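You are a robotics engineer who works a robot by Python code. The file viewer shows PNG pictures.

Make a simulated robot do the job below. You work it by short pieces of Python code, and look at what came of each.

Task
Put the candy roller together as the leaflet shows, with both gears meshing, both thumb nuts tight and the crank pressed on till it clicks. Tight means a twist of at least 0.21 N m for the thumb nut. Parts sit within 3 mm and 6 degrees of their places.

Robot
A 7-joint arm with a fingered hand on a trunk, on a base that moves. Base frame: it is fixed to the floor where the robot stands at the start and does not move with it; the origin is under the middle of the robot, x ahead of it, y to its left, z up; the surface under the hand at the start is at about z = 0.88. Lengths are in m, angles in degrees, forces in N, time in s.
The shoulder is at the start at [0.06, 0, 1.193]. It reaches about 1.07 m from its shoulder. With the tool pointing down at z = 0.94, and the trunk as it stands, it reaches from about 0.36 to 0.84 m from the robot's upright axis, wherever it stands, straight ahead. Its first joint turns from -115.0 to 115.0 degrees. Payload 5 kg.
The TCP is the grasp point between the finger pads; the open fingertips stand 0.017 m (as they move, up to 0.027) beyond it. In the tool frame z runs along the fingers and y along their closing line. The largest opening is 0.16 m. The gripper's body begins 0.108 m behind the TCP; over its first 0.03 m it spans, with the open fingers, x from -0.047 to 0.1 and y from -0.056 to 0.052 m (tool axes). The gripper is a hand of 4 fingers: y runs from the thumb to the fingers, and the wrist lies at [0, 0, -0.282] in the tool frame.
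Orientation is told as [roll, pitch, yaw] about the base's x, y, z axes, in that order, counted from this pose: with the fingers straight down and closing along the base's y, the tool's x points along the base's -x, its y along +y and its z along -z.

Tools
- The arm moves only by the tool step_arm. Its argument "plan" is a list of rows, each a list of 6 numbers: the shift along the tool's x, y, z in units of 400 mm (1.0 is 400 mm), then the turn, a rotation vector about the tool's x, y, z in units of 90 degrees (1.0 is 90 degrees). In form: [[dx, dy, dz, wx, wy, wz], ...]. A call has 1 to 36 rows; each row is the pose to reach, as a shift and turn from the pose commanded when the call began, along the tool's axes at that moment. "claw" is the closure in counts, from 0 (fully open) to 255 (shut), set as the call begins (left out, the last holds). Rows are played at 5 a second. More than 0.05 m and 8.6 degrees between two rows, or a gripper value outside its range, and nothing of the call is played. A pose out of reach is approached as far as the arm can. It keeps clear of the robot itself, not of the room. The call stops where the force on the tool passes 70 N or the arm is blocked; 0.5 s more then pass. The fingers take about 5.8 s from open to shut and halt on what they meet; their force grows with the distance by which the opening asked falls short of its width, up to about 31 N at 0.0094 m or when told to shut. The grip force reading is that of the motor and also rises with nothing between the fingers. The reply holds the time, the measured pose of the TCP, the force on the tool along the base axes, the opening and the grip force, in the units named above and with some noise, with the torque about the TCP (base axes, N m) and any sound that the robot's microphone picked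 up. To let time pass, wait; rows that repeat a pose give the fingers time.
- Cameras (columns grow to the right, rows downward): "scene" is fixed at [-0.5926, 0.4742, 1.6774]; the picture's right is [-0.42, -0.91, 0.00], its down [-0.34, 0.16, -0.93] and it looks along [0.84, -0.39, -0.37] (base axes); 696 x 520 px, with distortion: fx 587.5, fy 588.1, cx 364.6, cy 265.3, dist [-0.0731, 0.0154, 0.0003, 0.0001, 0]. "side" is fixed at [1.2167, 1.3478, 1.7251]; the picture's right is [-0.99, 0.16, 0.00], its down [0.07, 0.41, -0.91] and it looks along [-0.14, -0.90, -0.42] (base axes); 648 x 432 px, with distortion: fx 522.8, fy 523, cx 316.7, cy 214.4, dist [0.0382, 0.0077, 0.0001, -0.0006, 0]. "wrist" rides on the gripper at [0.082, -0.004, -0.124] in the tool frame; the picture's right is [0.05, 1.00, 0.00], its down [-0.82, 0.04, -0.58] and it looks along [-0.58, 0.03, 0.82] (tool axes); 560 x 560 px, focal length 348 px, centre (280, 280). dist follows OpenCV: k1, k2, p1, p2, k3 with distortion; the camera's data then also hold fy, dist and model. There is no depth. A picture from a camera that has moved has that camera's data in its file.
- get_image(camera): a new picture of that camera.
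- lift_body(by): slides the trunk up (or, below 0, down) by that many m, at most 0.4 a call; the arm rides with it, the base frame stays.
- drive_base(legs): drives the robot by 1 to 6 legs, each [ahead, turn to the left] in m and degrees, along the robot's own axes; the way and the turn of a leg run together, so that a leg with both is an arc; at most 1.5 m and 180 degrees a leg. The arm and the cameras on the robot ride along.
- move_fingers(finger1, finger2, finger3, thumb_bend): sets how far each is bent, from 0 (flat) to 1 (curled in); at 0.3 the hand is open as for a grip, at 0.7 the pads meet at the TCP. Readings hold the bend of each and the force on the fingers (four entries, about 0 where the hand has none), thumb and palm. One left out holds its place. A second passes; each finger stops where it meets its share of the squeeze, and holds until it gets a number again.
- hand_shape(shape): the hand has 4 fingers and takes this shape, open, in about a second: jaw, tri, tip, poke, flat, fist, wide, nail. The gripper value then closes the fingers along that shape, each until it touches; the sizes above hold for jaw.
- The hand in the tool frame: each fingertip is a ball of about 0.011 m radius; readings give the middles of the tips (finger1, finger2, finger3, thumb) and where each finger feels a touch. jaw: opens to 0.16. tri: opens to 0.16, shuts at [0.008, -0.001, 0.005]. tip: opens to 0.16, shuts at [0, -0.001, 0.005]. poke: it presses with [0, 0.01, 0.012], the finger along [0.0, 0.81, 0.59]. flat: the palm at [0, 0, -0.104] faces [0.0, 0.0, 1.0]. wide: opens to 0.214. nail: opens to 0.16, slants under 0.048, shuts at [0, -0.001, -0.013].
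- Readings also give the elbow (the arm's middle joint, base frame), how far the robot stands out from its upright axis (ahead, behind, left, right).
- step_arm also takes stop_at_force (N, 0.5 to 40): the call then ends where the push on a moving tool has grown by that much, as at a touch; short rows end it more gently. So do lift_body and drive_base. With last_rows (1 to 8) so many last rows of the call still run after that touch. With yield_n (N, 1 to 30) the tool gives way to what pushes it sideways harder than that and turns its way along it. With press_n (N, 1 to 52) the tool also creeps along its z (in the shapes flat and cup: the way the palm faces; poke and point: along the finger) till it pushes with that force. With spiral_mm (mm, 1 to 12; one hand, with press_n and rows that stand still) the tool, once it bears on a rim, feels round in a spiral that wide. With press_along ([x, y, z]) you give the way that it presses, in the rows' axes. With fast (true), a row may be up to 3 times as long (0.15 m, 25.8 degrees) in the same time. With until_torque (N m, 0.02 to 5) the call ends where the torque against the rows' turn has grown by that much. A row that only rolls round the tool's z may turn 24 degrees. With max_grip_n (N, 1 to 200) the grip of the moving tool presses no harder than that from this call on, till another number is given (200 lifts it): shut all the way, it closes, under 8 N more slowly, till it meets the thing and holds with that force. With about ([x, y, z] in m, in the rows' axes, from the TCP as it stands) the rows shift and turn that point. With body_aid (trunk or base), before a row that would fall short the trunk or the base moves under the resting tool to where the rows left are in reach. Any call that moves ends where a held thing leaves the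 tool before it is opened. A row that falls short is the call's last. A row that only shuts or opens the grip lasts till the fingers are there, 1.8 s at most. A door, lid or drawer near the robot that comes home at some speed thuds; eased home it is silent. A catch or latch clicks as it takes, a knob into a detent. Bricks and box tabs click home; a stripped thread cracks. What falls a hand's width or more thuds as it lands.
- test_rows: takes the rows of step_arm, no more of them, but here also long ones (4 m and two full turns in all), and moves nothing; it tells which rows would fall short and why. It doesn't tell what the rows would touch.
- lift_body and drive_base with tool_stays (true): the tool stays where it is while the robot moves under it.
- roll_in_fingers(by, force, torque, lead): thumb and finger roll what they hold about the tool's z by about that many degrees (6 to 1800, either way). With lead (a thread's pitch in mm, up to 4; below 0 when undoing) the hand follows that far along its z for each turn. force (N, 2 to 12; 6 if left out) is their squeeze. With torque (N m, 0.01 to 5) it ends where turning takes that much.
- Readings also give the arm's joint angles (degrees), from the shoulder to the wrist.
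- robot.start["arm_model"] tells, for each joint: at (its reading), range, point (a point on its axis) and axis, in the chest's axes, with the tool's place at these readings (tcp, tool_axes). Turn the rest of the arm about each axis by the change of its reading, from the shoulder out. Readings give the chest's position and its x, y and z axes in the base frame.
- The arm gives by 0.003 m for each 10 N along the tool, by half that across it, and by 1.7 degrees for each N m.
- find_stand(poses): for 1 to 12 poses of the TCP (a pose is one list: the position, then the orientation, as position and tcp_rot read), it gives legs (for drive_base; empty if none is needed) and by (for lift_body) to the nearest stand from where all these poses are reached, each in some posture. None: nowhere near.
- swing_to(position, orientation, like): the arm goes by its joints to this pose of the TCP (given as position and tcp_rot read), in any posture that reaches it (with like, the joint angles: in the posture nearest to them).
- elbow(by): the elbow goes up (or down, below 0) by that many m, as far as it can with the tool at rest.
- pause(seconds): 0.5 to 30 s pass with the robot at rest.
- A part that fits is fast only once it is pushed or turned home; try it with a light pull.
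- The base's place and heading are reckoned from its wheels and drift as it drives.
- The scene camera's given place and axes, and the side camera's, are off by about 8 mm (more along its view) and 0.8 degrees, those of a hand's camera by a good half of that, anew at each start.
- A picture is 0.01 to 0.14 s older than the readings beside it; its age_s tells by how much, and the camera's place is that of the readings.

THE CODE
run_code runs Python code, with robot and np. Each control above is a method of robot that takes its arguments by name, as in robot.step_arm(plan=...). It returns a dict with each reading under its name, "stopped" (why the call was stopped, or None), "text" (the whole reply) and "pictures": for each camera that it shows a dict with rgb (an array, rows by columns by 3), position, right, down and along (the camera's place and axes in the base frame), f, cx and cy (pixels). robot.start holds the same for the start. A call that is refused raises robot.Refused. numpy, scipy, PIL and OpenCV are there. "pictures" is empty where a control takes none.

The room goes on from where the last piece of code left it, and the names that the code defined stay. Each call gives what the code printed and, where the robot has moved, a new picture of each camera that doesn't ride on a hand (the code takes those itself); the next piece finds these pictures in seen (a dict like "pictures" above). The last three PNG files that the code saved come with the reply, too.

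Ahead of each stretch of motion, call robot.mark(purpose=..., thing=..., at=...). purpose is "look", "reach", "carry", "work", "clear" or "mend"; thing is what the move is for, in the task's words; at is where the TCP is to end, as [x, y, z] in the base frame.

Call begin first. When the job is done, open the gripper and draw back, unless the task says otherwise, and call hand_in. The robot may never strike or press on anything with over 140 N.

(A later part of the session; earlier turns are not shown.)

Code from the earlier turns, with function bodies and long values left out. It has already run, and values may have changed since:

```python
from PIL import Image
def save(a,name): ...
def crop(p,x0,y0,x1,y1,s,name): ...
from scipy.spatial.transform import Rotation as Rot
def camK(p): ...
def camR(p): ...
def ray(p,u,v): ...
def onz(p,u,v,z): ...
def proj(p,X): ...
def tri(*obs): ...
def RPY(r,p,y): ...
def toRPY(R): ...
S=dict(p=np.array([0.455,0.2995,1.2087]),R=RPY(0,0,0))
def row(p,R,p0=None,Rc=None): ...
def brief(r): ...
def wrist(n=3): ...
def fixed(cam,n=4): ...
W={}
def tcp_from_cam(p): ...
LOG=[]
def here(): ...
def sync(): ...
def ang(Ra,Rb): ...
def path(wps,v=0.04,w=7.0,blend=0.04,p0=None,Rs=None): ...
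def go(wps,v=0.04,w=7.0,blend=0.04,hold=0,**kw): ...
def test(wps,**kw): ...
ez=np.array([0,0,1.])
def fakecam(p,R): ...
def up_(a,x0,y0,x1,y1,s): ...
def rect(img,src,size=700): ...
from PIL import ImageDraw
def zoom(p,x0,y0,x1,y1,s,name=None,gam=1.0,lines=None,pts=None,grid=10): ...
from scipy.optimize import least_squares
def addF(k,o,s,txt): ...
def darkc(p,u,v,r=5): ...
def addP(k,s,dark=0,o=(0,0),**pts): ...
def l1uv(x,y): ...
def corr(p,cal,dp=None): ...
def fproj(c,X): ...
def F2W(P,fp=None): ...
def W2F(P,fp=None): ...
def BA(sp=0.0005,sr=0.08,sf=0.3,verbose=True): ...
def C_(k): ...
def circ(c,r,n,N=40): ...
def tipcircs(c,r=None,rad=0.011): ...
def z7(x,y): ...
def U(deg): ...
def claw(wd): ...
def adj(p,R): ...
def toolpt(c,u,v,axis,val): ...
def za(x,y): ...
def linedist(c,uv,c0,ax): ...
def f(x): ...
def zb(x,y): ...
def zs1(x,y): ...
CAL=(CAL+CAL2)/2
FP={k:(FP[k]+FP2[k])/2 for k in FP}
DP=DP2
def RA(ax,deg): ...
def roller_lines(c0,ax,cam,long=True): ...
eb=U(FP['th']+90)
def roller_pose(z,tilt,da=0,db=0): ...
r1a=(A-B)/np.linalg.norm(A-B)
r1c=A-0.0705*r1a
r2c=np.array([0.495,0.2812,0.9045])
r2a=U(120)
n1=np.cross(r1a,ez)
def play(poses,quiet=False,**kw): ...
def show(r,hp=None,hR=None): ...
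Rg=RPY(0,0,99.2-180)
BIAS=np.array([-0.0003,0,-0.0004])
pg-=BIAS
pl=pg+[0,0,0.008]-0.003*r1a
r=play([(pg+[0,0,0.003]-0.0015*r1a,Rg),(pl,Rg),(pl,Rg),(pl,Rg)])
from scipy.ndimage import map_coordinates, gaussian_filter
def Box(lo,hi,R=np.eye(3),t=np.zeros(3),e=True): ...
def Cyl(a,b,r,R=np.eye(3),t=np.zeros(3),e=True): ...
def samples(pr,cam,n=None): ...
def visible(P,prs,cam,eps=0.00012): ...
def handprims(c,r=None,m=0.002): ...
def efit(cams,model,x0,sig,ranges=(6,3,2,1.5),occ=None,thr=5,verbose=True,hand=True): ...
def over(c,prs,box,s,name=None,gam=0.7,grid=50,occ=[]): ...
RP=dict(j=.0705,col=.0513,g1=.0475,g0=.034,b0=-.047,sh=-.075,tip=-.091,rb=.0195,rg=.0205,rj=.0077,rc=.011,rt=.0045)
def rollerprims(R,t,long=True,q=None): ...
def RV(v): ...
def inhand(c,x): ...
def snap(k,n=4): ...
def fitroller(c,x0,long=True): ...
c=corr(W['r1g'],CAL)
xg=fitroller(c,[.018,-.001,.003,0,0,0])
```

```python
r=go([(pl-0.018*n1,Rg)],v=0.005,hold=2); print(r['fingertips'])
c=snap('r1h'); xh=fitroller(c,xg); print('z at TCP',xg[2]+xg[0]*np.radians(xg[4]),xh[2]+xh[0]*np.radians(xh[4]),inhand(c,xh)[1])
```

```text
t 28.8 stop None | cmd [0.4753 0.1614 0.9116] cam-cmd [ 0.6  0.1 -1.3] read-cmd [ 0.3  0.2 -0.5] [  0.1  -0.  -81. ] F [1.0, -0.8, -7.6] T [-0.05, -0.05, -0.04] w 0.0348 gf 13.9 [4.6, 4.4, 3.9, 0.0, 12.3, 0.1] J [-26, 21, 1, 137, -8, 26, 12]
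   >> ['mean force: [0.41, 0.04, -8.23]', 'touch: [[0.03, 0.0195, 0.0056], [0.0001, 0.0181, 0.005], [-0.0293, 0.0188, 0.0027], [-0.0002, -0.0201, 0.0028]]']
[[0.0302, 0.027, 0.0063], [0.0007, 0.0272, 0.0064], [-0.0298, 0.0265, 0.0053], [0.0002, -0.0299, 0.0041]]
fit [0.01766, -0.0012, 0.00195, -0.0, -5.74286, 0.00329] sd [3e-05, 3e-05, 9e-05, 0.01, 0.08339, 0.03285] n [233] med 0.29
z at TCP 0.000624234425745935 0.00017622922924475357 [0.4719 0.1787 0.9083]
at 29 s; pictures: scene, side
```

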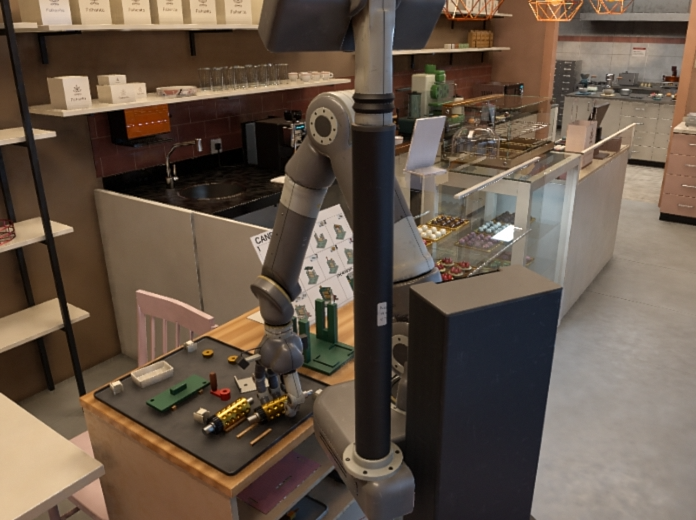

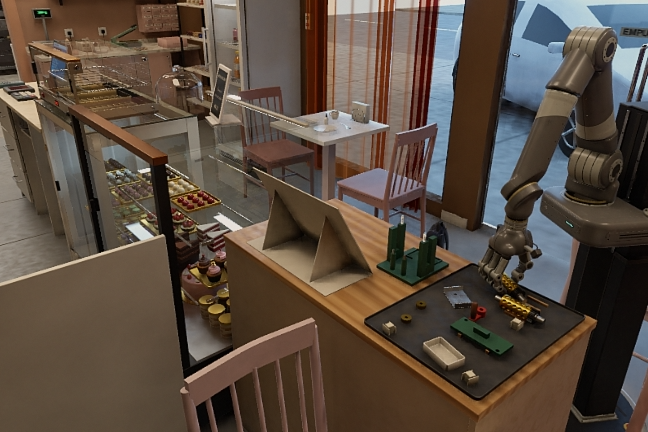

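```python
p1=S['p'].copy(); p1[2]=0.9042
r=go([(p1,Rg)],v=0.005)
r=play([(p1,Rg)],claw=claw(0.047))
c=snap('r1i'); x=fitroller(c,[.0175,-.001,0,0,0,0]); Rr,tr=inhand(c,x); print(tr)
p2=S['p']+Rg@np.array([x[0]-0.003,x[1]+0.0012,x[2]+0.0012]); print(p2)
r=go([(p2,Rg)],v=0.008)
r=play([(p2,Rg)]*2,claw=255,max_grip_n=20); print(r['fingertips'])
c=snap('r1j'); x=fitroller(c,[.003,-.001,-.001,0,0,0])
r=play([(p2+[0,0,z],Rg) for z in [.002,.005,.008,.011,.013,.013,.013]]); print(r['fingertips'])
c=snap('r1k'); x=fitroller(c,x); _=over(c,rollerprims(*inhand(c,x)),(100,0,500,420),2,'a.png')
```

```text
t 29.8 stop None | cmd [0.4753 0.1614 0.9042] cam-cmd [-1.1  0.3  0.5] read-cmd [-1.1 -1.1  0.6] [  0.1   0.3 -81. ] F [1.1, -1.0, -4.9] T [0.12, 0.04, -0.01] w 0.0348 gf 14.0 [4.7, 4.1, 4.4, 0.1, 12.6, 0.0] J [-25, 22, 1, 137, -7, 24, 12]
   >> ['touch: [[0.0305, 0.0187, 0.0042], [-0.0004, 0.0179, 0.0054], [-0.03, 0.0175, 0.0043], [-0.0001, -0.0202, 0.0028]]']
t 31.9 stop None | cmd [0.4753 0.1614 0.9042] cam-cmd [0.5 0.3 1.1] read-cmd [-1.4  0.8  0.6] [  0.1   0.2 -81. ] F [0.3, 0.1, -0.2] T [0.0, 0.02, -0.01] w 0.045 gf 0.0 [0.0, 0.0, 0.1, 0.0, 0.0, 0.1] J [-25, 22, 2, 137, -7, 24, 12]
   >> ['mean force: [-0.02, -0.38, -1.93]']
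fit [0.01691, 0.00049, 0.00165, 0.0, -0.27975, 0.00465] sd [4e-05, 3e-05, 0.0001, 0.01, 0.07485, 0.03218] n [230] med 0.32
[0.4736 0.1785 0.9037]
[0.4747 0.1754 0.9013]
t 32.9 stop None | cmd [0.4747 0.1754 0.9013] cam-cmd [-0.1 -1.9  1.2] read-cmd [-1.2 -3.   1.2] [  0.3   0.2 -81.5] F [-0.3, -6.4, 8.1] T [0.05, -0.22, -0.17] w 0.0473 gf 0.1 [5.1, 1.8, 1.8, 0.1, 1.5, 0.0] J [-28, 22, 1, 136, -7, 24, 15]
   >> ['touch: [[0.0379, 0.0564, -0.0055], [-0.0023, 0.0331, 0.0192], [-0.0325, 0.0334, 0.0187], [-0.0035, -0.0401, 0.0181]]']
t 34.5 stop None | cmd [0.4747 0.1754 0.9013] cam-cmd [ 0.7 -0.3  1.5] read-cmd [ 0.  -1.4  0.5] [  0.1   0.3 -81.1] F [-0.4, 0.7, 5.4] T [-0.01, -0.06, 0.0] w 0.0364 gf 20.0 [8.4, 6.6, 7.6, 0.1, 19.4, 0.0] J [-27, 22, 1, 136, -7, 24, 14]
   >> ['mean force: [0.57, -1.45, 7.14]', 'touch: [[0.0294, 0.0198, 0.0089], [-0.0016, 0.0192, 0.0072], [-0.0311, 0.0194, 0.0076], [-0.0006, -0.0241, 0.0035]]']
[[0.0308, 0.0256, 0.0061], [0.0003, 0.0263, 0.0056], [-0.0302, 0.0258, 0.0059], [0.0, -0.0312, 0.0034]]
fit [0.00399, -0.00152, -0.00182, 0.0, -0.32093, -0.01703] sd [4e-05, 3e-05, 8e-05, 0.01, 0.06931, 0.03041] n [232] med 0.29
t 36.1 stop None | cmd [0.4747 0.1754 0.9143] cam-cmd [ 0.5  1.  -2.1] read-cmd [-0.8  0.6 -2. ] [  0.1   0.1 -81. ] F [0.6, 0.3, -10.3] T [-0.02, 0.0, 0.01] w 0.0354 gf 19.8 [6.3, 5.6, 5.4, 0.0, 16.6, 0.1] J [-27, 21, 1, 136, -8, 26, 14]
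   >> ['mean force: [-0.41, 0.01, -9.44]', 'touch: [[0.0305, 0.0186, 0.0038], [0.0001, 0.0174, 0.0045], [-0.0301, 0.0174, 0.0037], [-0.0007, -0.0204, 0.0013]]']
[[0.0308, 0.0256, 0.0061], [0.0003, 0.0263, 0.0056], [-0.0302, 0.0258, 0.0059], [0.0002, -0.0308, 0.0028]]
fit [0.00396, -0.00143, -0.00136, 0.0, -0.32508, -0.18664] sd [3e-05, 3e-05, 8e-05, 0.01, 0.06416, 0.03523] n [238] med 0.33
at 36 s; pictures: scene, side, a.png
```

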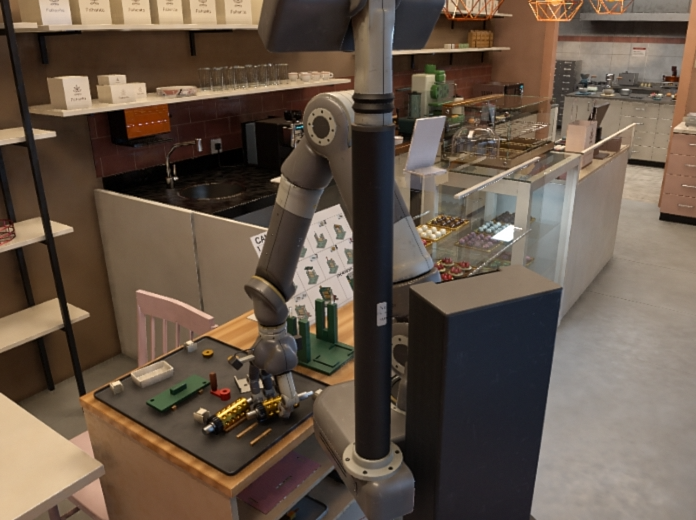

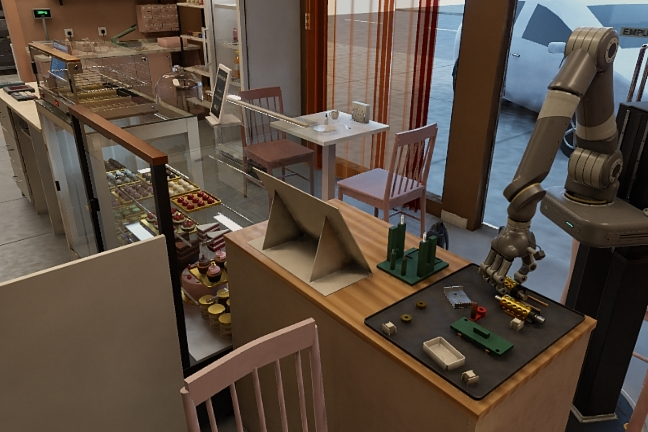

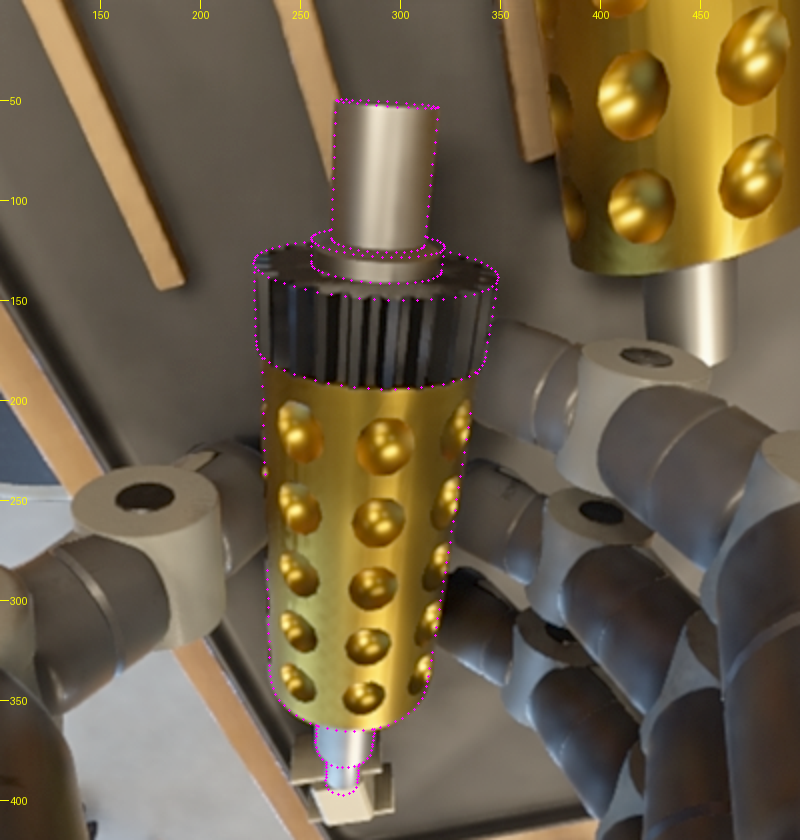

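```python
xr=x.copy()
def roller_pose(z,tilt,da=0,db=0,x=None):
    x=xr if x is None else x
    Rp=RA(eb,-tilt)@RPY(0,0,FP['th']-90); R=Rp@RV(x[3:6]).T; return F2W([da,db,z])-R@x[:3],R
ph,Rh=roller_pose(FP['zt']+0.028,8)
robot.mark(purpose='carry',thing='lower roller (long shaft)',at=roller_pose(FP['zs']+0.008,28)[0].tolist())
r=go([(S['p']+[0.003,-0.001,0.05],S['R'])],v=0.014)
c=snap('r1l'); x=fitroller(c,xr)
if r['stopped'] is None and abs(x[2]-xr[2])<0.0006 and abs(x[4]-xr[4])<1:
    wps=[(F2W([-0.17,0.15,1.06]),RPY(3,0,-68)),(F2W([-0.07,0.04,1.078]),Rh),(ph+[0,0,0.04],Rh),(ph,Rh)]
    r=go(wps,v=0.018,blend=0.02)
    c=snap('r1m'); x=fitroller(c,x)
zoom(c,0,0,560,560,2,'a.png',0.8,grid=50)
```

```text
t 37.6 stop None | cmd [0.4777 0.1744 0.9643] cam-cmd [ 1.1  0.  -1.5] read-cmd [ 1.9 -0.9 -0.7] [  0.1   0.2 -80.9] F [0.5, 0.2, -10.2] T [-0.04, -0.06, 0.0] w 0.0354 gf 19.8 [6.1, 5.6, 5.3, 0.0, 16.5, 0.1] J [-27, 14, 2, 135, -10, 36, 10]
   >> ['touch: [[0.0302, 0.0178, 0.0036], [-0.0003, 0.018, 0.0032], [-0.0306, 0.018, 0.0045], [0.0, -0.0205, 0.0017]]']
fit [0.00393, -0.00139, -0.00132, 0.0, -0.31973, -0.39865] sd [4e-05, 2e-05, 8e-05, 0.01, 0.06403, 0.02745] n [240] med 0.33
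t 43.3 stop None | cmd [0.7087 0.0015 1.0366] cam-cmd [ 0.9 -1.3 -1.7] read-cmd [ 0.1  0.  -2.2] [  7.9   0.4 -58.7] F [-0.6, -0.1, -10.7] T [-0.03, -0.07, 0.01] w 0.035 gf 19.7 [5.9, 5.2, 5.2, 0.0, 16.9, 0.0] J [-5, 24, -9, 105, -2, 53, -56]
   >> ['touch: [[0.0299, 0.0179, 0.0047], [-0.0001, 0.0166, 0.0037], [-0.03, 0.0169, 0.0047], [0.0002, -0.022, 0.0012]]']
fit [0.00399, -0.00203, -0.00099, 0.0, -0.25346, -0.29837] sd [4e-05, 3e-05, 8e-05, 0.01, 0.06128, 0.02966] n [257] med 0.34
at 43 s; pictures: scene, side, a.png
```

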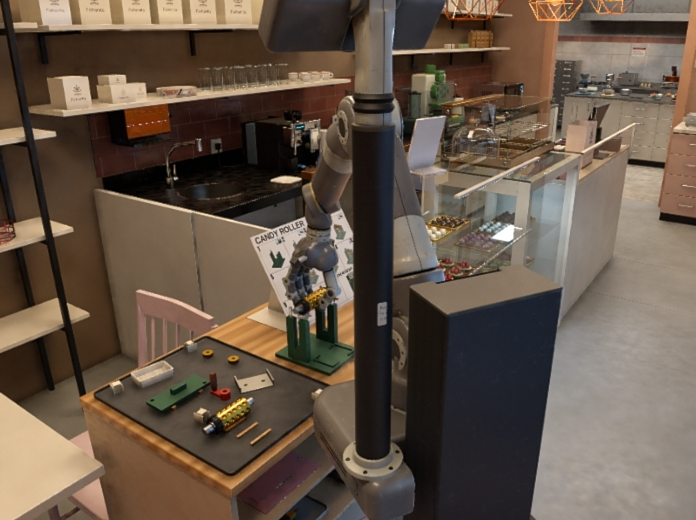

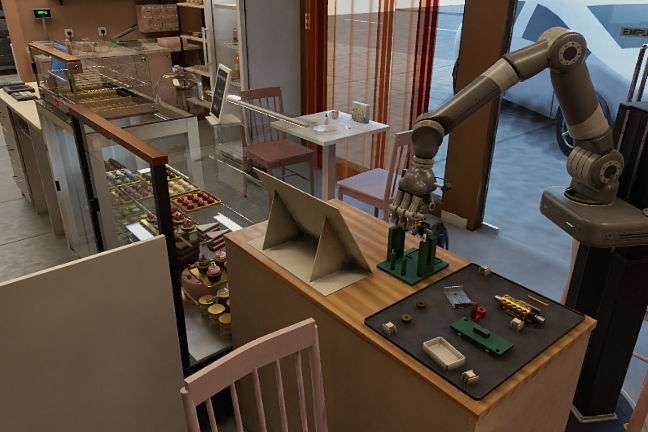

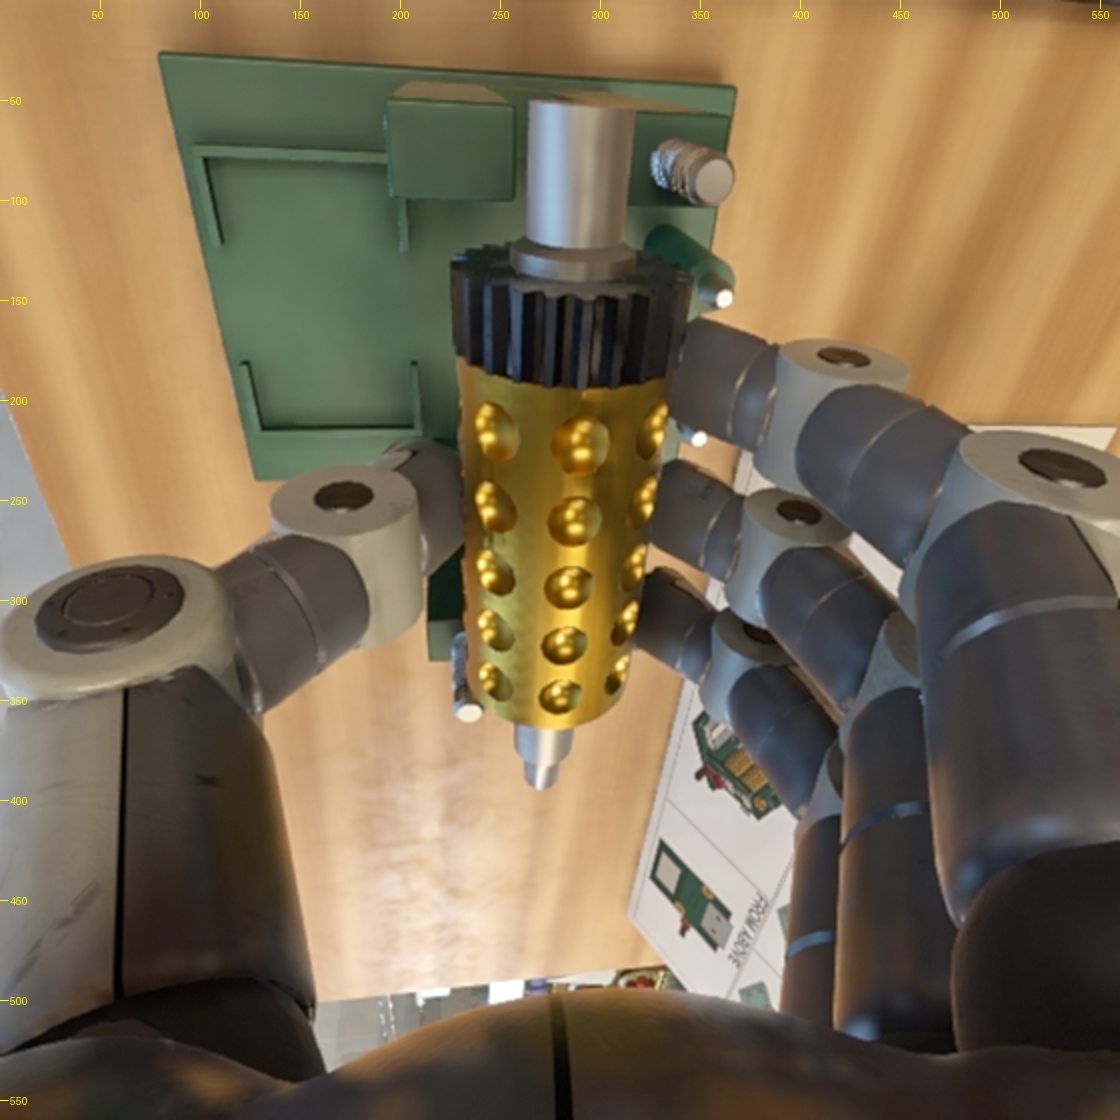

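```python
xr=x.copy(); cm=c
FP.update(zpo=0.949,rpo=.0075,rpin=.0032,rst=.004,t0=-.0985,t1=-.038,tb=.0455,zr=FP['zb']+.005)
def frameprims(q=None,d=np.zeros(6),extra=True):
    q=q or FP; R=RV(d[3:6])@RA(ez,q['th']); piv=np.array([0,0,1.0]); t=np.array([q['cx'],q['cy'],1.0])+d[:3]-R@piv
    L=[Box([q['a0'],-q['Bb'],q['z0']],[q['a1'],q['Bb'],q['zb']],R,t)]
    for sb in(1,-1):
        for sa in(1,-1): L.append(Box([sa*q['s'],sb*q['Bi'],q['zb']],[sa*q['A'],sb*q['Bo'],q['zt']],R,t))
        L.append(Box([-q['s'],sb*q['Bi'],q['zb']],[q['s'],sb*q['Bo'],q['zs']],R,t))
        L.append(Cyl([sb*q['sa'],sb*q['sb'],q['zt']],[sb*q['sa'],sb*q['sb'],q['zst']],q['rst'],R,t))
        L.append(Cyl([q['pa'],sb*q['pb'],q['zb']],[q['pa'],sb*q['pb'],q['zpo']],q['rpo'],R,t))
        L.append(Cyl([q['pa'],sb*q['pb'],q['zpo']],[q['pa'],sb*q['pb'],q['zp']],q['rpin'],R,t))
        L.append(Box([q['t0']-.002,sb*q['tb'],q['zb']],[q['t1']+.002,sb*(q['tb']+.002),q['zr']],R,t))
        L.append(Box([q['t0']-.002,sb*.021,q['zb']],[q['t0'],sb*q['tb'],q['zr']],R,t)); L.append(Box([q['t1'],sb*.021,q['zb']],[q['t1']+.002,sb*q['tb'],q['zr']],R,t))
    return L
ks=['f1','f2','f3','r1m']; cams=[corr(W[k],CAL,DP.get(k)) for k in ks]
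fk=['s','A','Bi','Bo','zb','zs','z0','a0','a1','Bb','sa','sb','zst','pa','pb','zp','zpo','rpo','rpin','rst','t0','t1','tb','zr']
def mdl(x,i):
    q=dict(FP); q.update(zip(fk,x[:len(fk)])); return frameprims(q,x[len(fk)+6*i:len(fk)+6*i+6])
import time; t0=time.time()
X=efit(cams,mdl,[FP[k] for k in fk]+[0]*24,[.0005]*16+[.002]*8+[.001,.001,.001,.15,.15,.15]*4,ranges=(3,2,1.5),occ=lambda i: rollerprims(*inhand(cm,xr)) if i==3 else [],verbose=False)
print(time.time()-t0,{k:(round(FP[k],4),round(float(v),4)) for k,v in zip(fk,X)}); print(X[len(fk):].reshape(4,6)*[1e3,1e3,1e3,1,1,1])
_=over(cm,mdl(X,3)+rollerprims(*inhand(cm,xr)),(70,10,390,400),3.4,'a.png')
```

```text
12.51332402229309 {'s': (0.0088, 0.0089), 'A': (0.0315, 0.0316), 'Bi': (0.0523, 0.0523), 'Bo': (0.0676, 0.0678), 'zb': (0.8942, 0.8937), 'zs': (0.9261, 0.9261), 'z0': (0.8843, 0.8835), 'a0': (-0.1042, -0.1045), 'a1': (0.0736, 0.0744), 'Bb': (0.0712, 0.0718), 'sa': (0.021, 0.0211), 'sb': (0.06, 0.06), 'zst': (1.0374, 1.0373), 'pa': (0.0557, 0.0561), 'pb': (0.0221, 0.022), 'zp': (0.9615, 0.9614), 'zpo': (0.949, 0.9469), 'rpo': (0.0075, 0.0077), 'rpin': (0.0032, 0.0024), 'rst': (0.004, 0.0036), 't0': (-0.0985, -0.0968), 't1': (-0.038, -0.0376), 'tb': (0.0455, 0.0465), 'zr': (0.8992, 0.8982)}
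[[ 0.2897 -0.0396 -0.2564  0.0446 -0.0331 -0.003 ]
 [-0.0651 -0.4467 -0.1753  0.0405  0.032   0.0609]
 [ 0.18   -0.0164  0.1303  0.0257  0.0795 -0.037 ]
 [ 0.7662 -0.1637  0.286  -0.0951 -0.2254  0.1546]]
at 43 s; pictures: a.png
```

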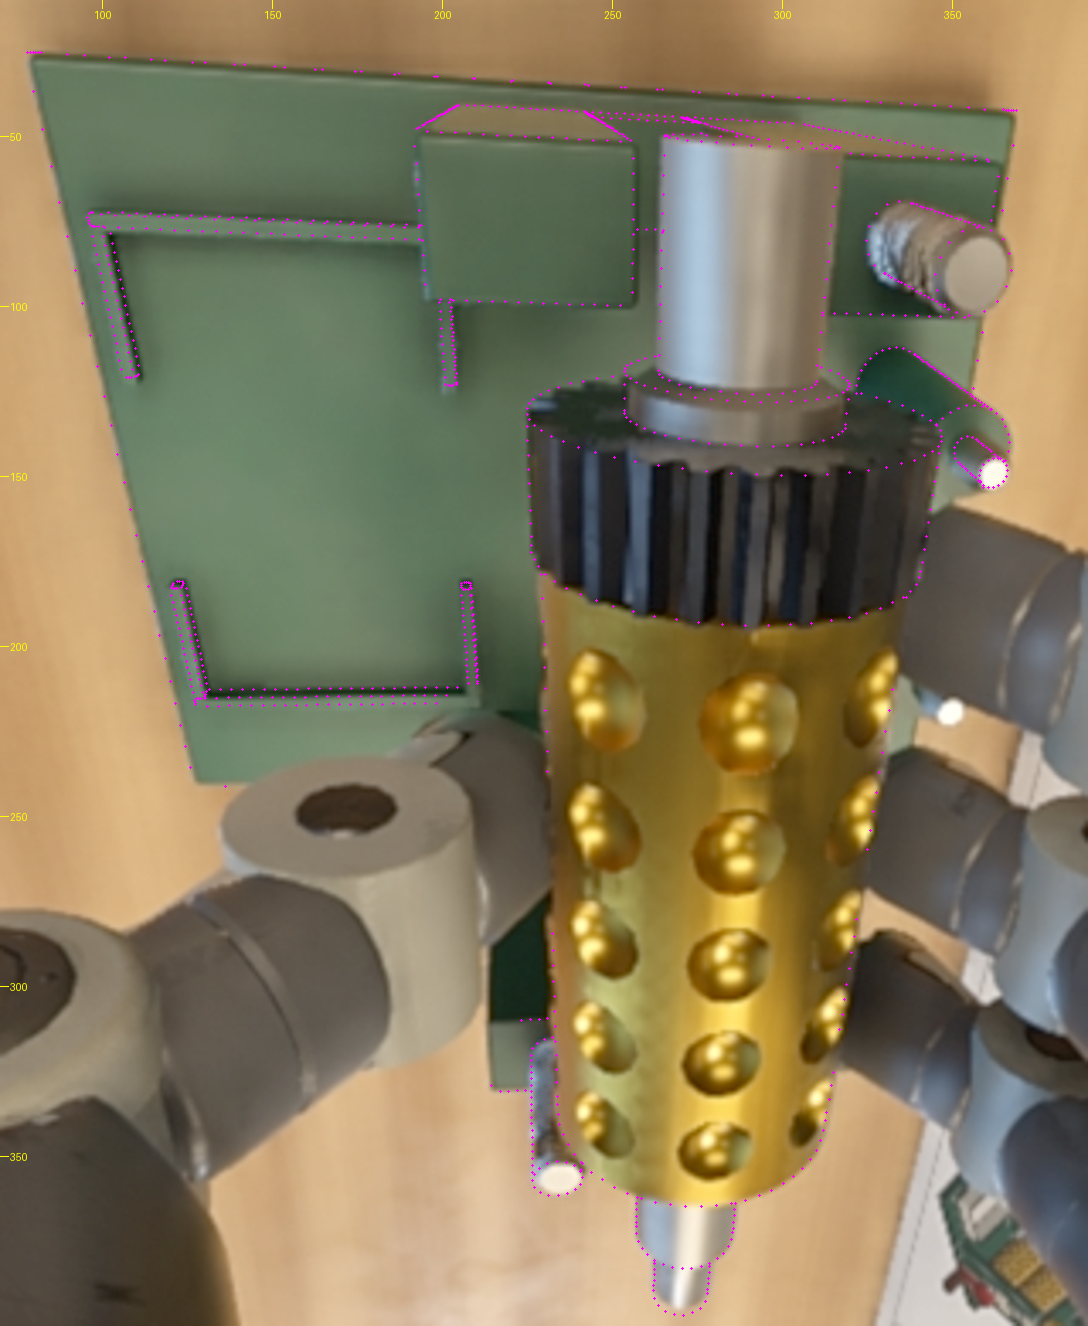

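```python
FP.update({k:float(v) for k,v in zip(fk,X)}); RP.update(rc=.0105,col=.051)
RF=RA(ez,FP['th'])
def fitframe(c,occ=[],more=None,sig=[.001,.001,.001,.12,.12,.15],ranges=(4,2.5,1.5)):
    return efit([c],lambda x,i:frameprims(FP,x)+(more(*fpose(x)) if more else []),np.zeros(6),sig,ranges=ranges,occ=lambda i:occ)
def fpose(d):
    R=RV(d[3:6])@RA(ez,FP['th']); return R,np.array([FP['cx'],FP['cy'],1.0])+d[:3]-R@np.array([0,0,1.0])
def anchor(c,d):
    Rf,tf=fpose(d); S['anc']=(S['p'].copy(),S['R'].copy(),Rf.T@(c['tcp']-tf),Rf.T@c['R'])
def partrel(x):
    p,R,pf,Rf=S['anc']; return pf+Rf@np.array(x[:3]),Rf@RV(x[3:6])
def place(x,pos,Rp):
    """commanded pose that puts the held part (pose x in tool) at pos,Rp in frame coordinates"""
    p,R,pf,Rf=S['anc']; Rn=Rp@RV(x[3:6]).T; pn=np.array(pos,float)-Rn@np.array(x[:3]); return p+RA(ez,FP['th'])@(pn-pf),R@Rf.T@Rn
xr=fitroller(cm,xr)
d=fitframe(cm,rollerprims(*inhand(cm,xr))); anchor(cm,d); pp,Rp=partrel(xr); print(pp,Rp[:,0])
def RR(t): return RA([0,1,0],-t)@RPY(0,0,-90)
zt=FP['zt']
ps=[place(xr,[0,0,z],RR(8)) for z in [zt+.021,zt+.016,zt+.012,zt+.009,zt+.006,zt+.003,zt,zt-.004,zt-.008,zt-.012]]
r=play(ps,stop_at_force=6)
c=snap('r1n'); x=fitroller(c,xr); d=fitframe(c,rollerprims(*inhand(c,x))); anchor(c,d); pp,Rp=partrel(x); print(pp,Rp[:,0])
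_=over(c,frameprims(FP,d)+rollerprims(*inhand(c,x)),(60,0,460,420),2.2,'a.png')
```

```text
fit [0.00393, -0.00204, -0.00099, -0.0, -0.21927, -0.31999] sd [3e-05, 2e-05, 7e-05, 0.01, 0.05809, 0.02918] n [247] med 0.3
fit [0.00084, -0.00013, 0.00012, -0.092, -0.25358, 0.14308] sd [4e-05, 2e-05, 8e-05, 0.01653, 0.02408, 0.01702] n [808] med 0.27
[-0.001  -0.0012  1.0355] [0.005  1.     0.0057]
t 46.3 stop None | cmd [0.7089 0.0031 0.9988] cam-cmd [-0.3 -0.4  0.2] read-cmd [-0.8  0.3 -1.2] [  8.1  -0.  -58.3] F [0.6, 0.2, -10.9] T [-0.02, -0.03, -0.01] w 0.035 gf 19.9 [6.0, 5.0, 5.4, 0.0, 17.1, 0.0] J [-5, 27, -8, 107, 1, 46, -56]
   >> ['touch: [[0.0301, 0.0163, 0.0035], [0.0001, 0.0166, 0.005], [-0.0298, 0.017, 0.0034], [-0.0003, -0.0227, 0.0012]]']
fit [0.00387, -0.00216, -0.00103, -0.0, -0.55029, -0.07647] sd [3e-05, 3e-05, 8e-05, 0.01, 0.06742, 0.02988] n [259] med 0.31
fit [-0.0002, 0.00036, 0.0015, 0.06329, -0.10433, 0.08205] sd [3e-05, 2e-05, 4e-05, 0.01413, 0.01708, 0.0157] n [744] med 0.37
[-0.0002  0.0006  0.9982] [ 0.0023  0.9999 -0.01  ]
at 46 s; pictures: scene, side, a.png
```

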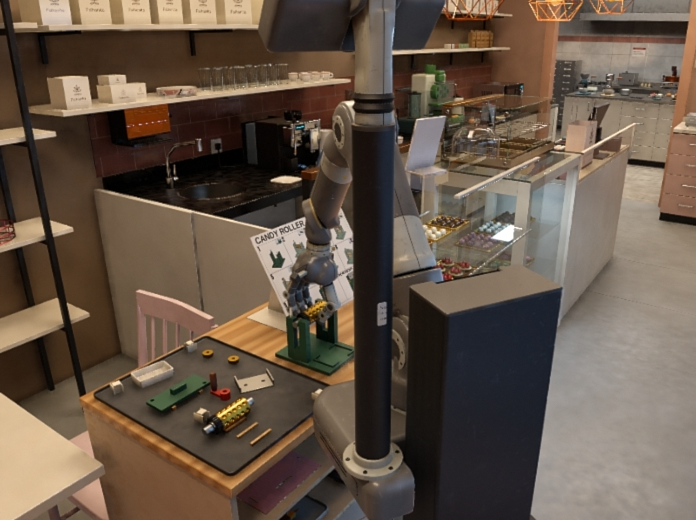

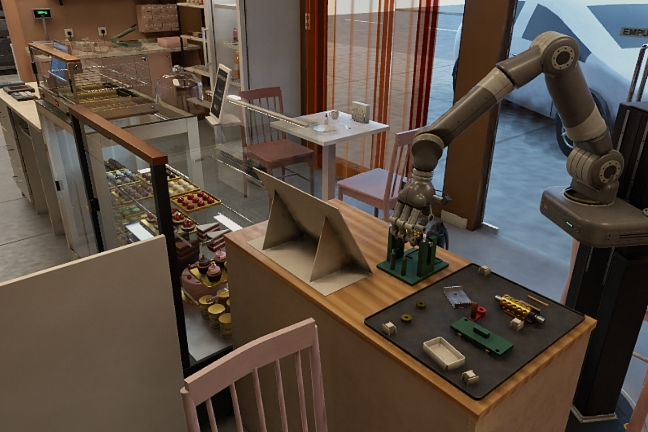

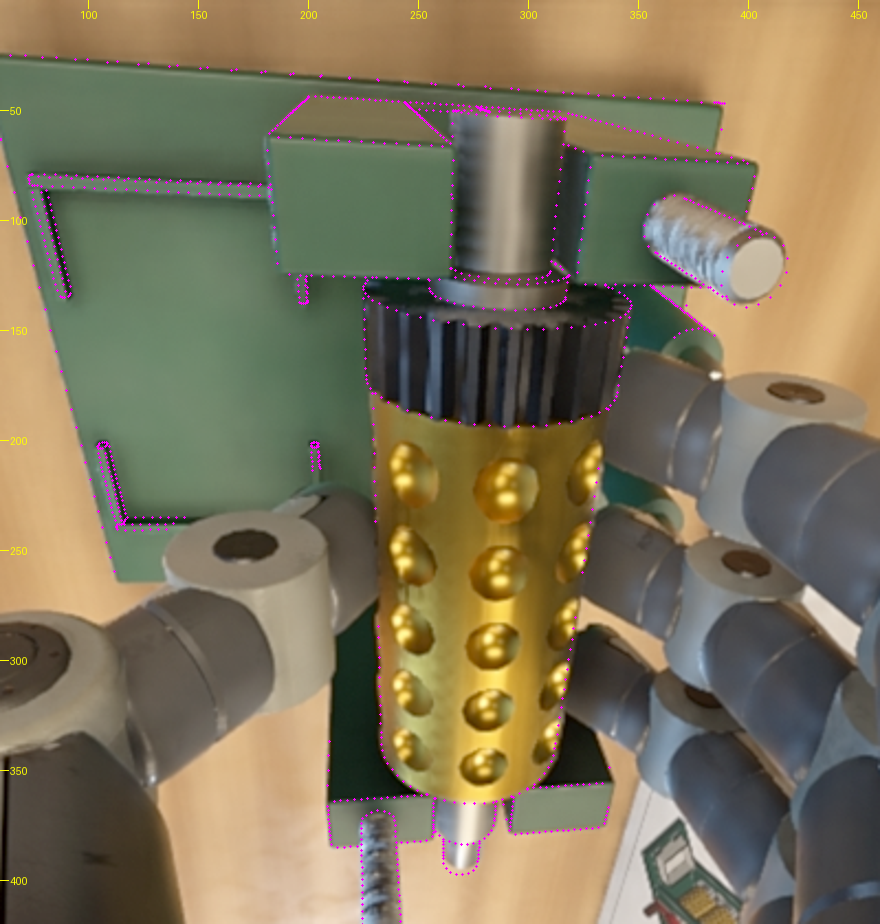

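```python
xr=x.copy(); xr[4]=-0.35; zf=FP['zs']+RP['rj']
def xr_t(t): y=xr.copy(); y[1]-=0.000075*(t-8); return y
zs_=np.r_[np.linspace(0.995,zf+0.004,13),zf+0.0015,zf-0.001]
ps=[]
for z in zs_:
    t=np.interp(z,[zf+0.008,0.995],[24,9]); ps.append(place(xr_t(t),[0,0,z],RR(t)))
r=play(ps,stop_at_force=9); print(r['fingertips'])
c=snap('r1o'); x=fitroller(c,xr_t(24)); d=fitframe(c,rollerprims(*inhand(c,x))); anchor(c,d); pp,Rp=partrel(x); print(pp,Rp[:,0],zf)
_=over(c,frameprims(FP,d)+rollerprims(*inhand(c,x)),(0,0,560,560),1.8,'a.png')
```

```text
t 49.6 stop None | cmd [0.7104 0.0033 0.9345] cam-cmd [ 0.4 -1.4  0.6] read-cmd [-0.7 -1.3 -0. ] [ 24.3   0.6 -58.1] F [1.4, 0.4, -4.6] T [0.04, -0.02, -0.04] w 0.0347 gf 19.7 [6.0, 4.7, 5.8, 0.0, 17.2, 0.0] J [20, 31, 14, 119, 32, 17, -79]
   >> ['touch: [[0.0295, 0.0166, 0.0042], [0.0, 0.017, 0.0047], [-0.0295, 0.0173, 0.0033], [-0.0001, -0.0218, 0.0007]]']
[[0.0304, 0.0249, 0.0061], [-0.0003, 0.0249, 0.006], [-0.0297, 0.0255, 0.006], [-0.0006, -0.0306, 0.0037]]
fit [0.00372, -0.00283, -0.00081, -0.0, -1.07308, -0.24673] sd [4e-05, 4e-05, 0.0001, 0.01, 0.10944, 0.05339] n [136] med 0.36
fit [3e-05, 0.00027, 0.0006, -0.19339, -0.23979, -0.00902] sd [3e-05, 2e-05, 4e-05, 0.01854, 0.03244, 0.01458] n [425] med 0.29
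[ 0.0004 -0.0009  0.9341] [ 0.0006  1.     -0.0039] 0.9337878490030928
at 50 s; pictures: scene, side, a.png
```

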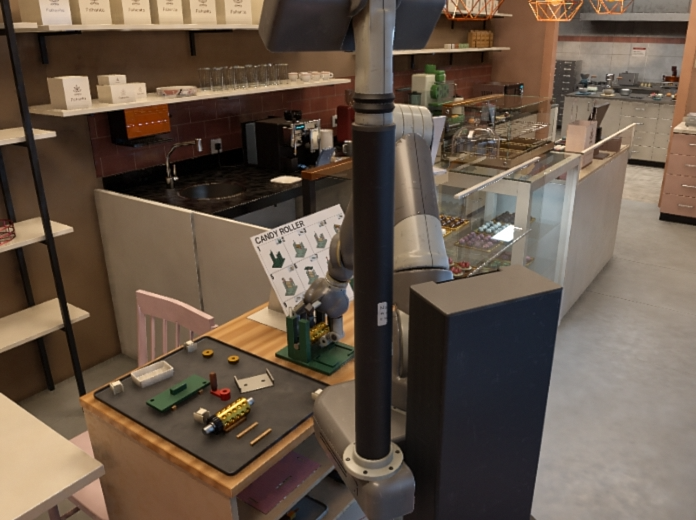

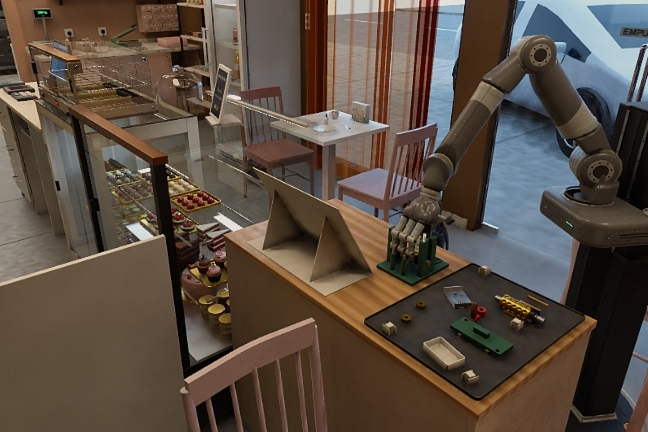

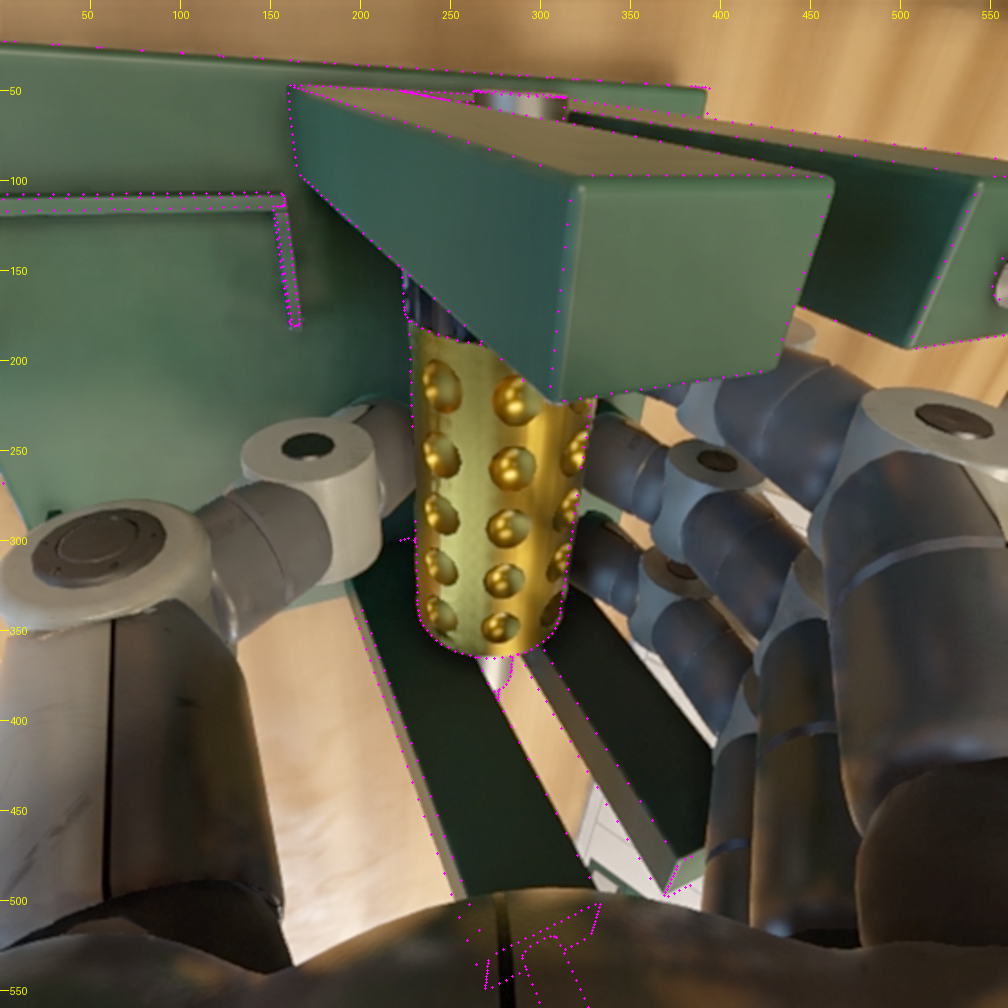

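```python
p0=S['p'].copy(); Rc=S['R'].copy(); pu=F2W([-0.05,0.0,1.075])
robot.mark(purpose='clear',thing='lower roller (long shaft)',at=pu.tolist())
r=play([(p0,Rc)],claw=claw(0.046))
r=go([(p0-0.04*Rc[:,2],Rc),(pu,RPY(5,0,FP['th']-90))],v=0.025,blend=0.02)
c=snap('r1p')
r=robot.hand_shape(shape='tip'); S['r']=r; show(r); print(r['fingertips'],r['bend'])
def asm(R,t,n=None):
    L=[]; Rr=R@RPY(0,0,-90)
    if 'r1' in DONE: L+=rollerprims(Rr,t+R@np.array(DONE['r1']))
    return L
DONE={'r1':[0,-.0009,zf]}
d=fitframe(c,more=asm); _=over(c,frameprims(FP,d)+asm(*fpose(d)),(100,0,500,400),2.2,'a.png')
c=snap('tip0'); _=zoom(c,0,0,560,560,1.2,'b.png',grid=0)
```

```text
t 51.4 stop None | cmd [0.7104 0.0033 0.9345] cam-cmd [ 0.  -1.6  0.6] read-cmd [-1.1 -1.5 -0.1] [ 24.2   0.7 -58. ] F [-0.2, -0.3, -0.6] T [0.0, 0.0, 0.01] w 0.0445 gf 0.1 [0.0, 0.0, 0.0, 0.0, 0.1, 0.0] J [20, 31, 14, 119, 31, 18, -78]
   >> ['mean force: [-0.31, -0.03, -1.31]']
t 54.1 stop None | cmd [ 0.6627 -0.0223  1.075 ] cam-cmd [ 0.3 -0.6 -2.3] read-cmd [-0.6 -1.4 -2.1] [  5.2   0.  -58.5] F [-0.3, -1.0, -1.1] T [0.0, 0.05, -0.01] w 0.0446 gf 0.0 [0.0, 0.0, 0.1, 0.1, 0.1, 0.0] J [0, 16, -5, 110, -10, 58, -55]
t 55.0 stop None | cmd [ 0.6627 -0.0223  1.075 ] cam-cmd [ 0.2 -0.7 -2.1] read-cmd [-0.7 -1.5 -2. ] [  5.2   0.  -58.5] F [-0.2, 0.5, 0.6] T [-0.03, 0.02, 0.01] w 0.1601 gf 0.1 [0.0, 0.1, 0.0, 0.0, 0.1, 0.1] J [0, 16, -5, 110, -10, 58, -55]
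[[0.0299, 0.1167, -0.009], [0.0005, 0.0887, 0.0067], [-0.0307, 0.1172, -0.0095], [0.0, -0.0884, 0.0057]] [0.09, 0.31, 0.09, 0.31]
fit [0.0002, -0.00047, -0.00024, 0.14128, 0.05937, 0.04127] sd [4e-05, 2e-05, 8e-05, 0.01759, 0.02564, 0.01682] n [1199] med 0.27
at 55 s; pictures: scene, side, a.png, b.png
```

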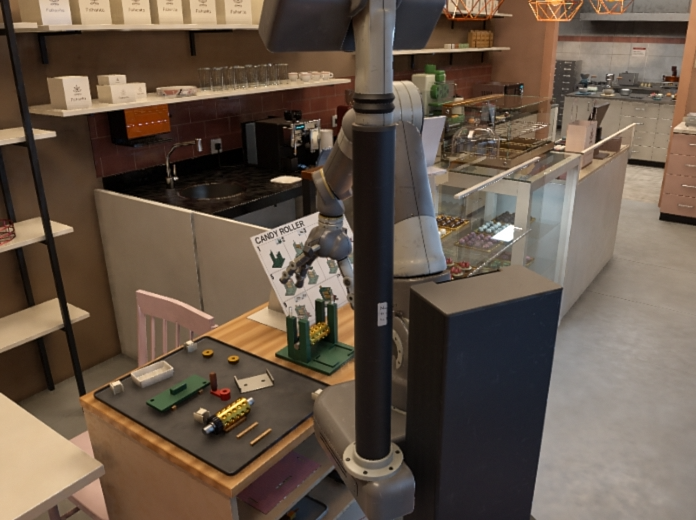

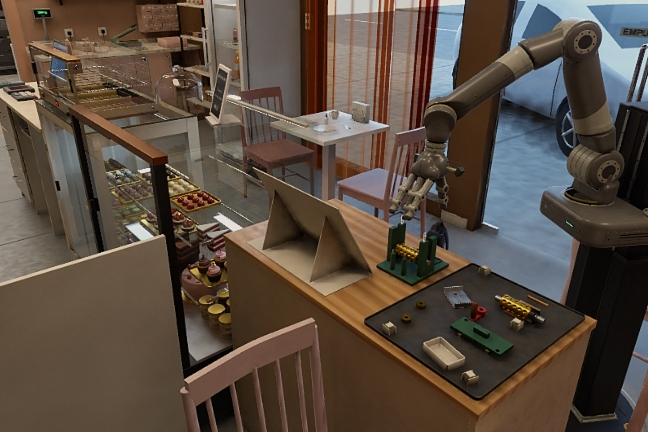

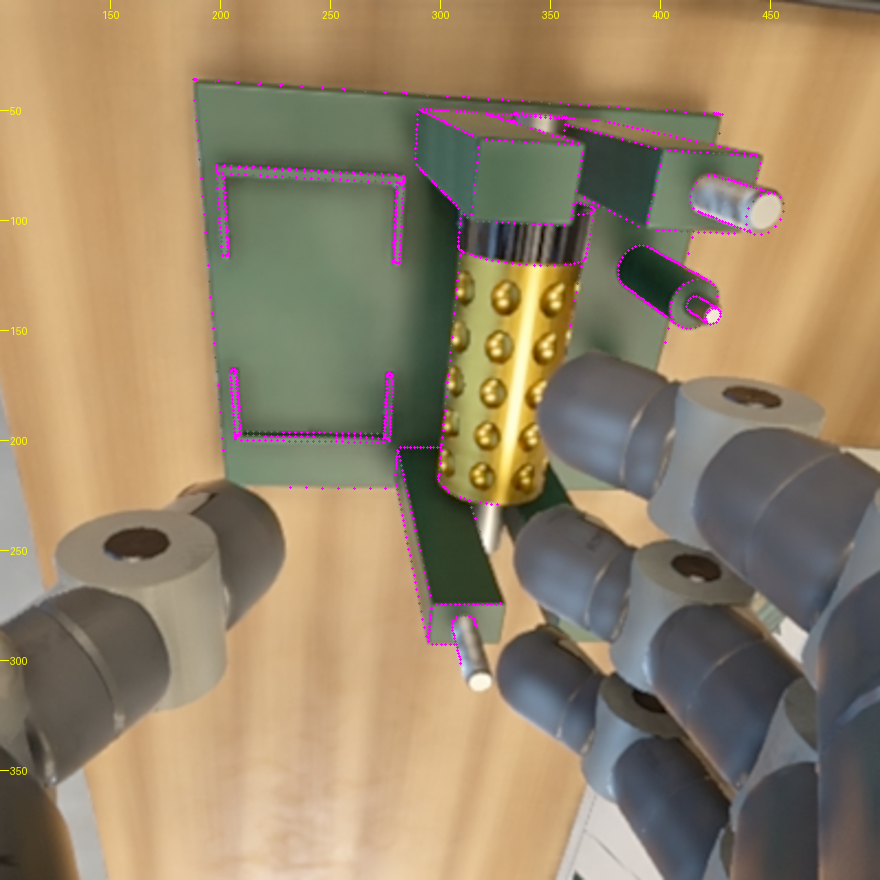

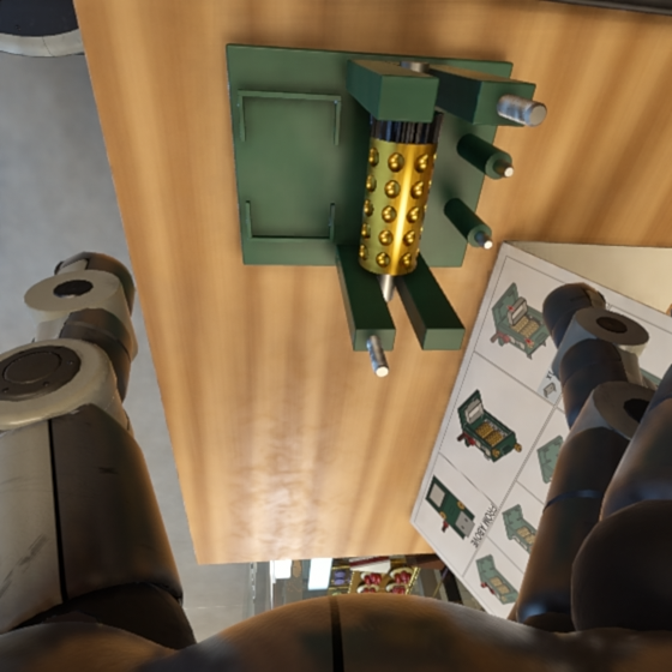

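```python
ZM=0.8838
BP=dict(ca=.008,cb=.0087,ch=.0122,fa=.0145,fb=.0115,fh=.0102)
def blockprims(R,t,q=None):
    q=q or BP
    return [Box([-q['ca'],-q['cb'],-q['ch']],[q['ca'],q['cb'],q['ch']],R,t)]+[Box([-q['fa'],s*q['cb'],-q['fh']],[q['fa'],s*q['fb'],q['fh']],R,t) for s in(1,-1)]
bk=list(BP)
ks=['f3','s1','f1','r1a','r1b','r1e']; cams=[corr(W[k],CAL,DP.get(k)) for k in ks]
def mdl(x,i):
    q=dict(zip(bk,x[:6])); d=x[13+3*i:16+3*i]
    return blockprims(RA(ez,x[8]),np.r_[x[6:8],x[12]]+d,q)+blockprims(RA(ez,x[11]),np.r_[x[9:11],x[12]]+d,q)
X=efit(cams,mdl,[BP[k] for k in bk]+[.4916,.0704,24.7,.5295,.3343,34.5,.896]+[0]*18,[.001]*6+[.003,.003,3]*2+[.002]+[.0006]*18,ranges=(4,3,2,1.5,1.2),verbose=False,occ=lambda i:rollerprims(RA(ez,120),r2c,False))
print(X[:13]); print(X[13:].reshape(-1,3)*1e3)
ims=[]
for i,P in [(0,X[6:8]),(1,X[6:8]),(4,X[6:8]),(3,X[9:11]),(5,X[9:11]),(1,X[9:11])]:
    u,v=fproj(cams[i],np.r_[P,.896])[0].astype(int); u=min(max(u,45),515);v=max(v,45); ims.append(over(cams[i],mdl(X,i),(u-45,v-45,u+45,v+45),5,grid=0))
save(np.vstack([np.hstack(ims[:3]),np.hstack(ims[3:])]),'a.png')
```

```text
[ 0.0081  0.0087  0.0112  0.0142  0.0113  0.0089  0.4916  0.0704 24.6913  0.5293  0.3341 35.0001  0.897 ]
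[[-0.1874  0.2032  0.2642]
 [ 0.1915 -0.0006  0.1372]
 [-0.1436 -0.3243 -0.513 ]
 [-0.3166  0.079   0.1019]
 [ 0.4169 -1.2175  1.1371]
 [ 0.0658  1.1247 -0.7956]]
at 55 s; pictures: a.png
```

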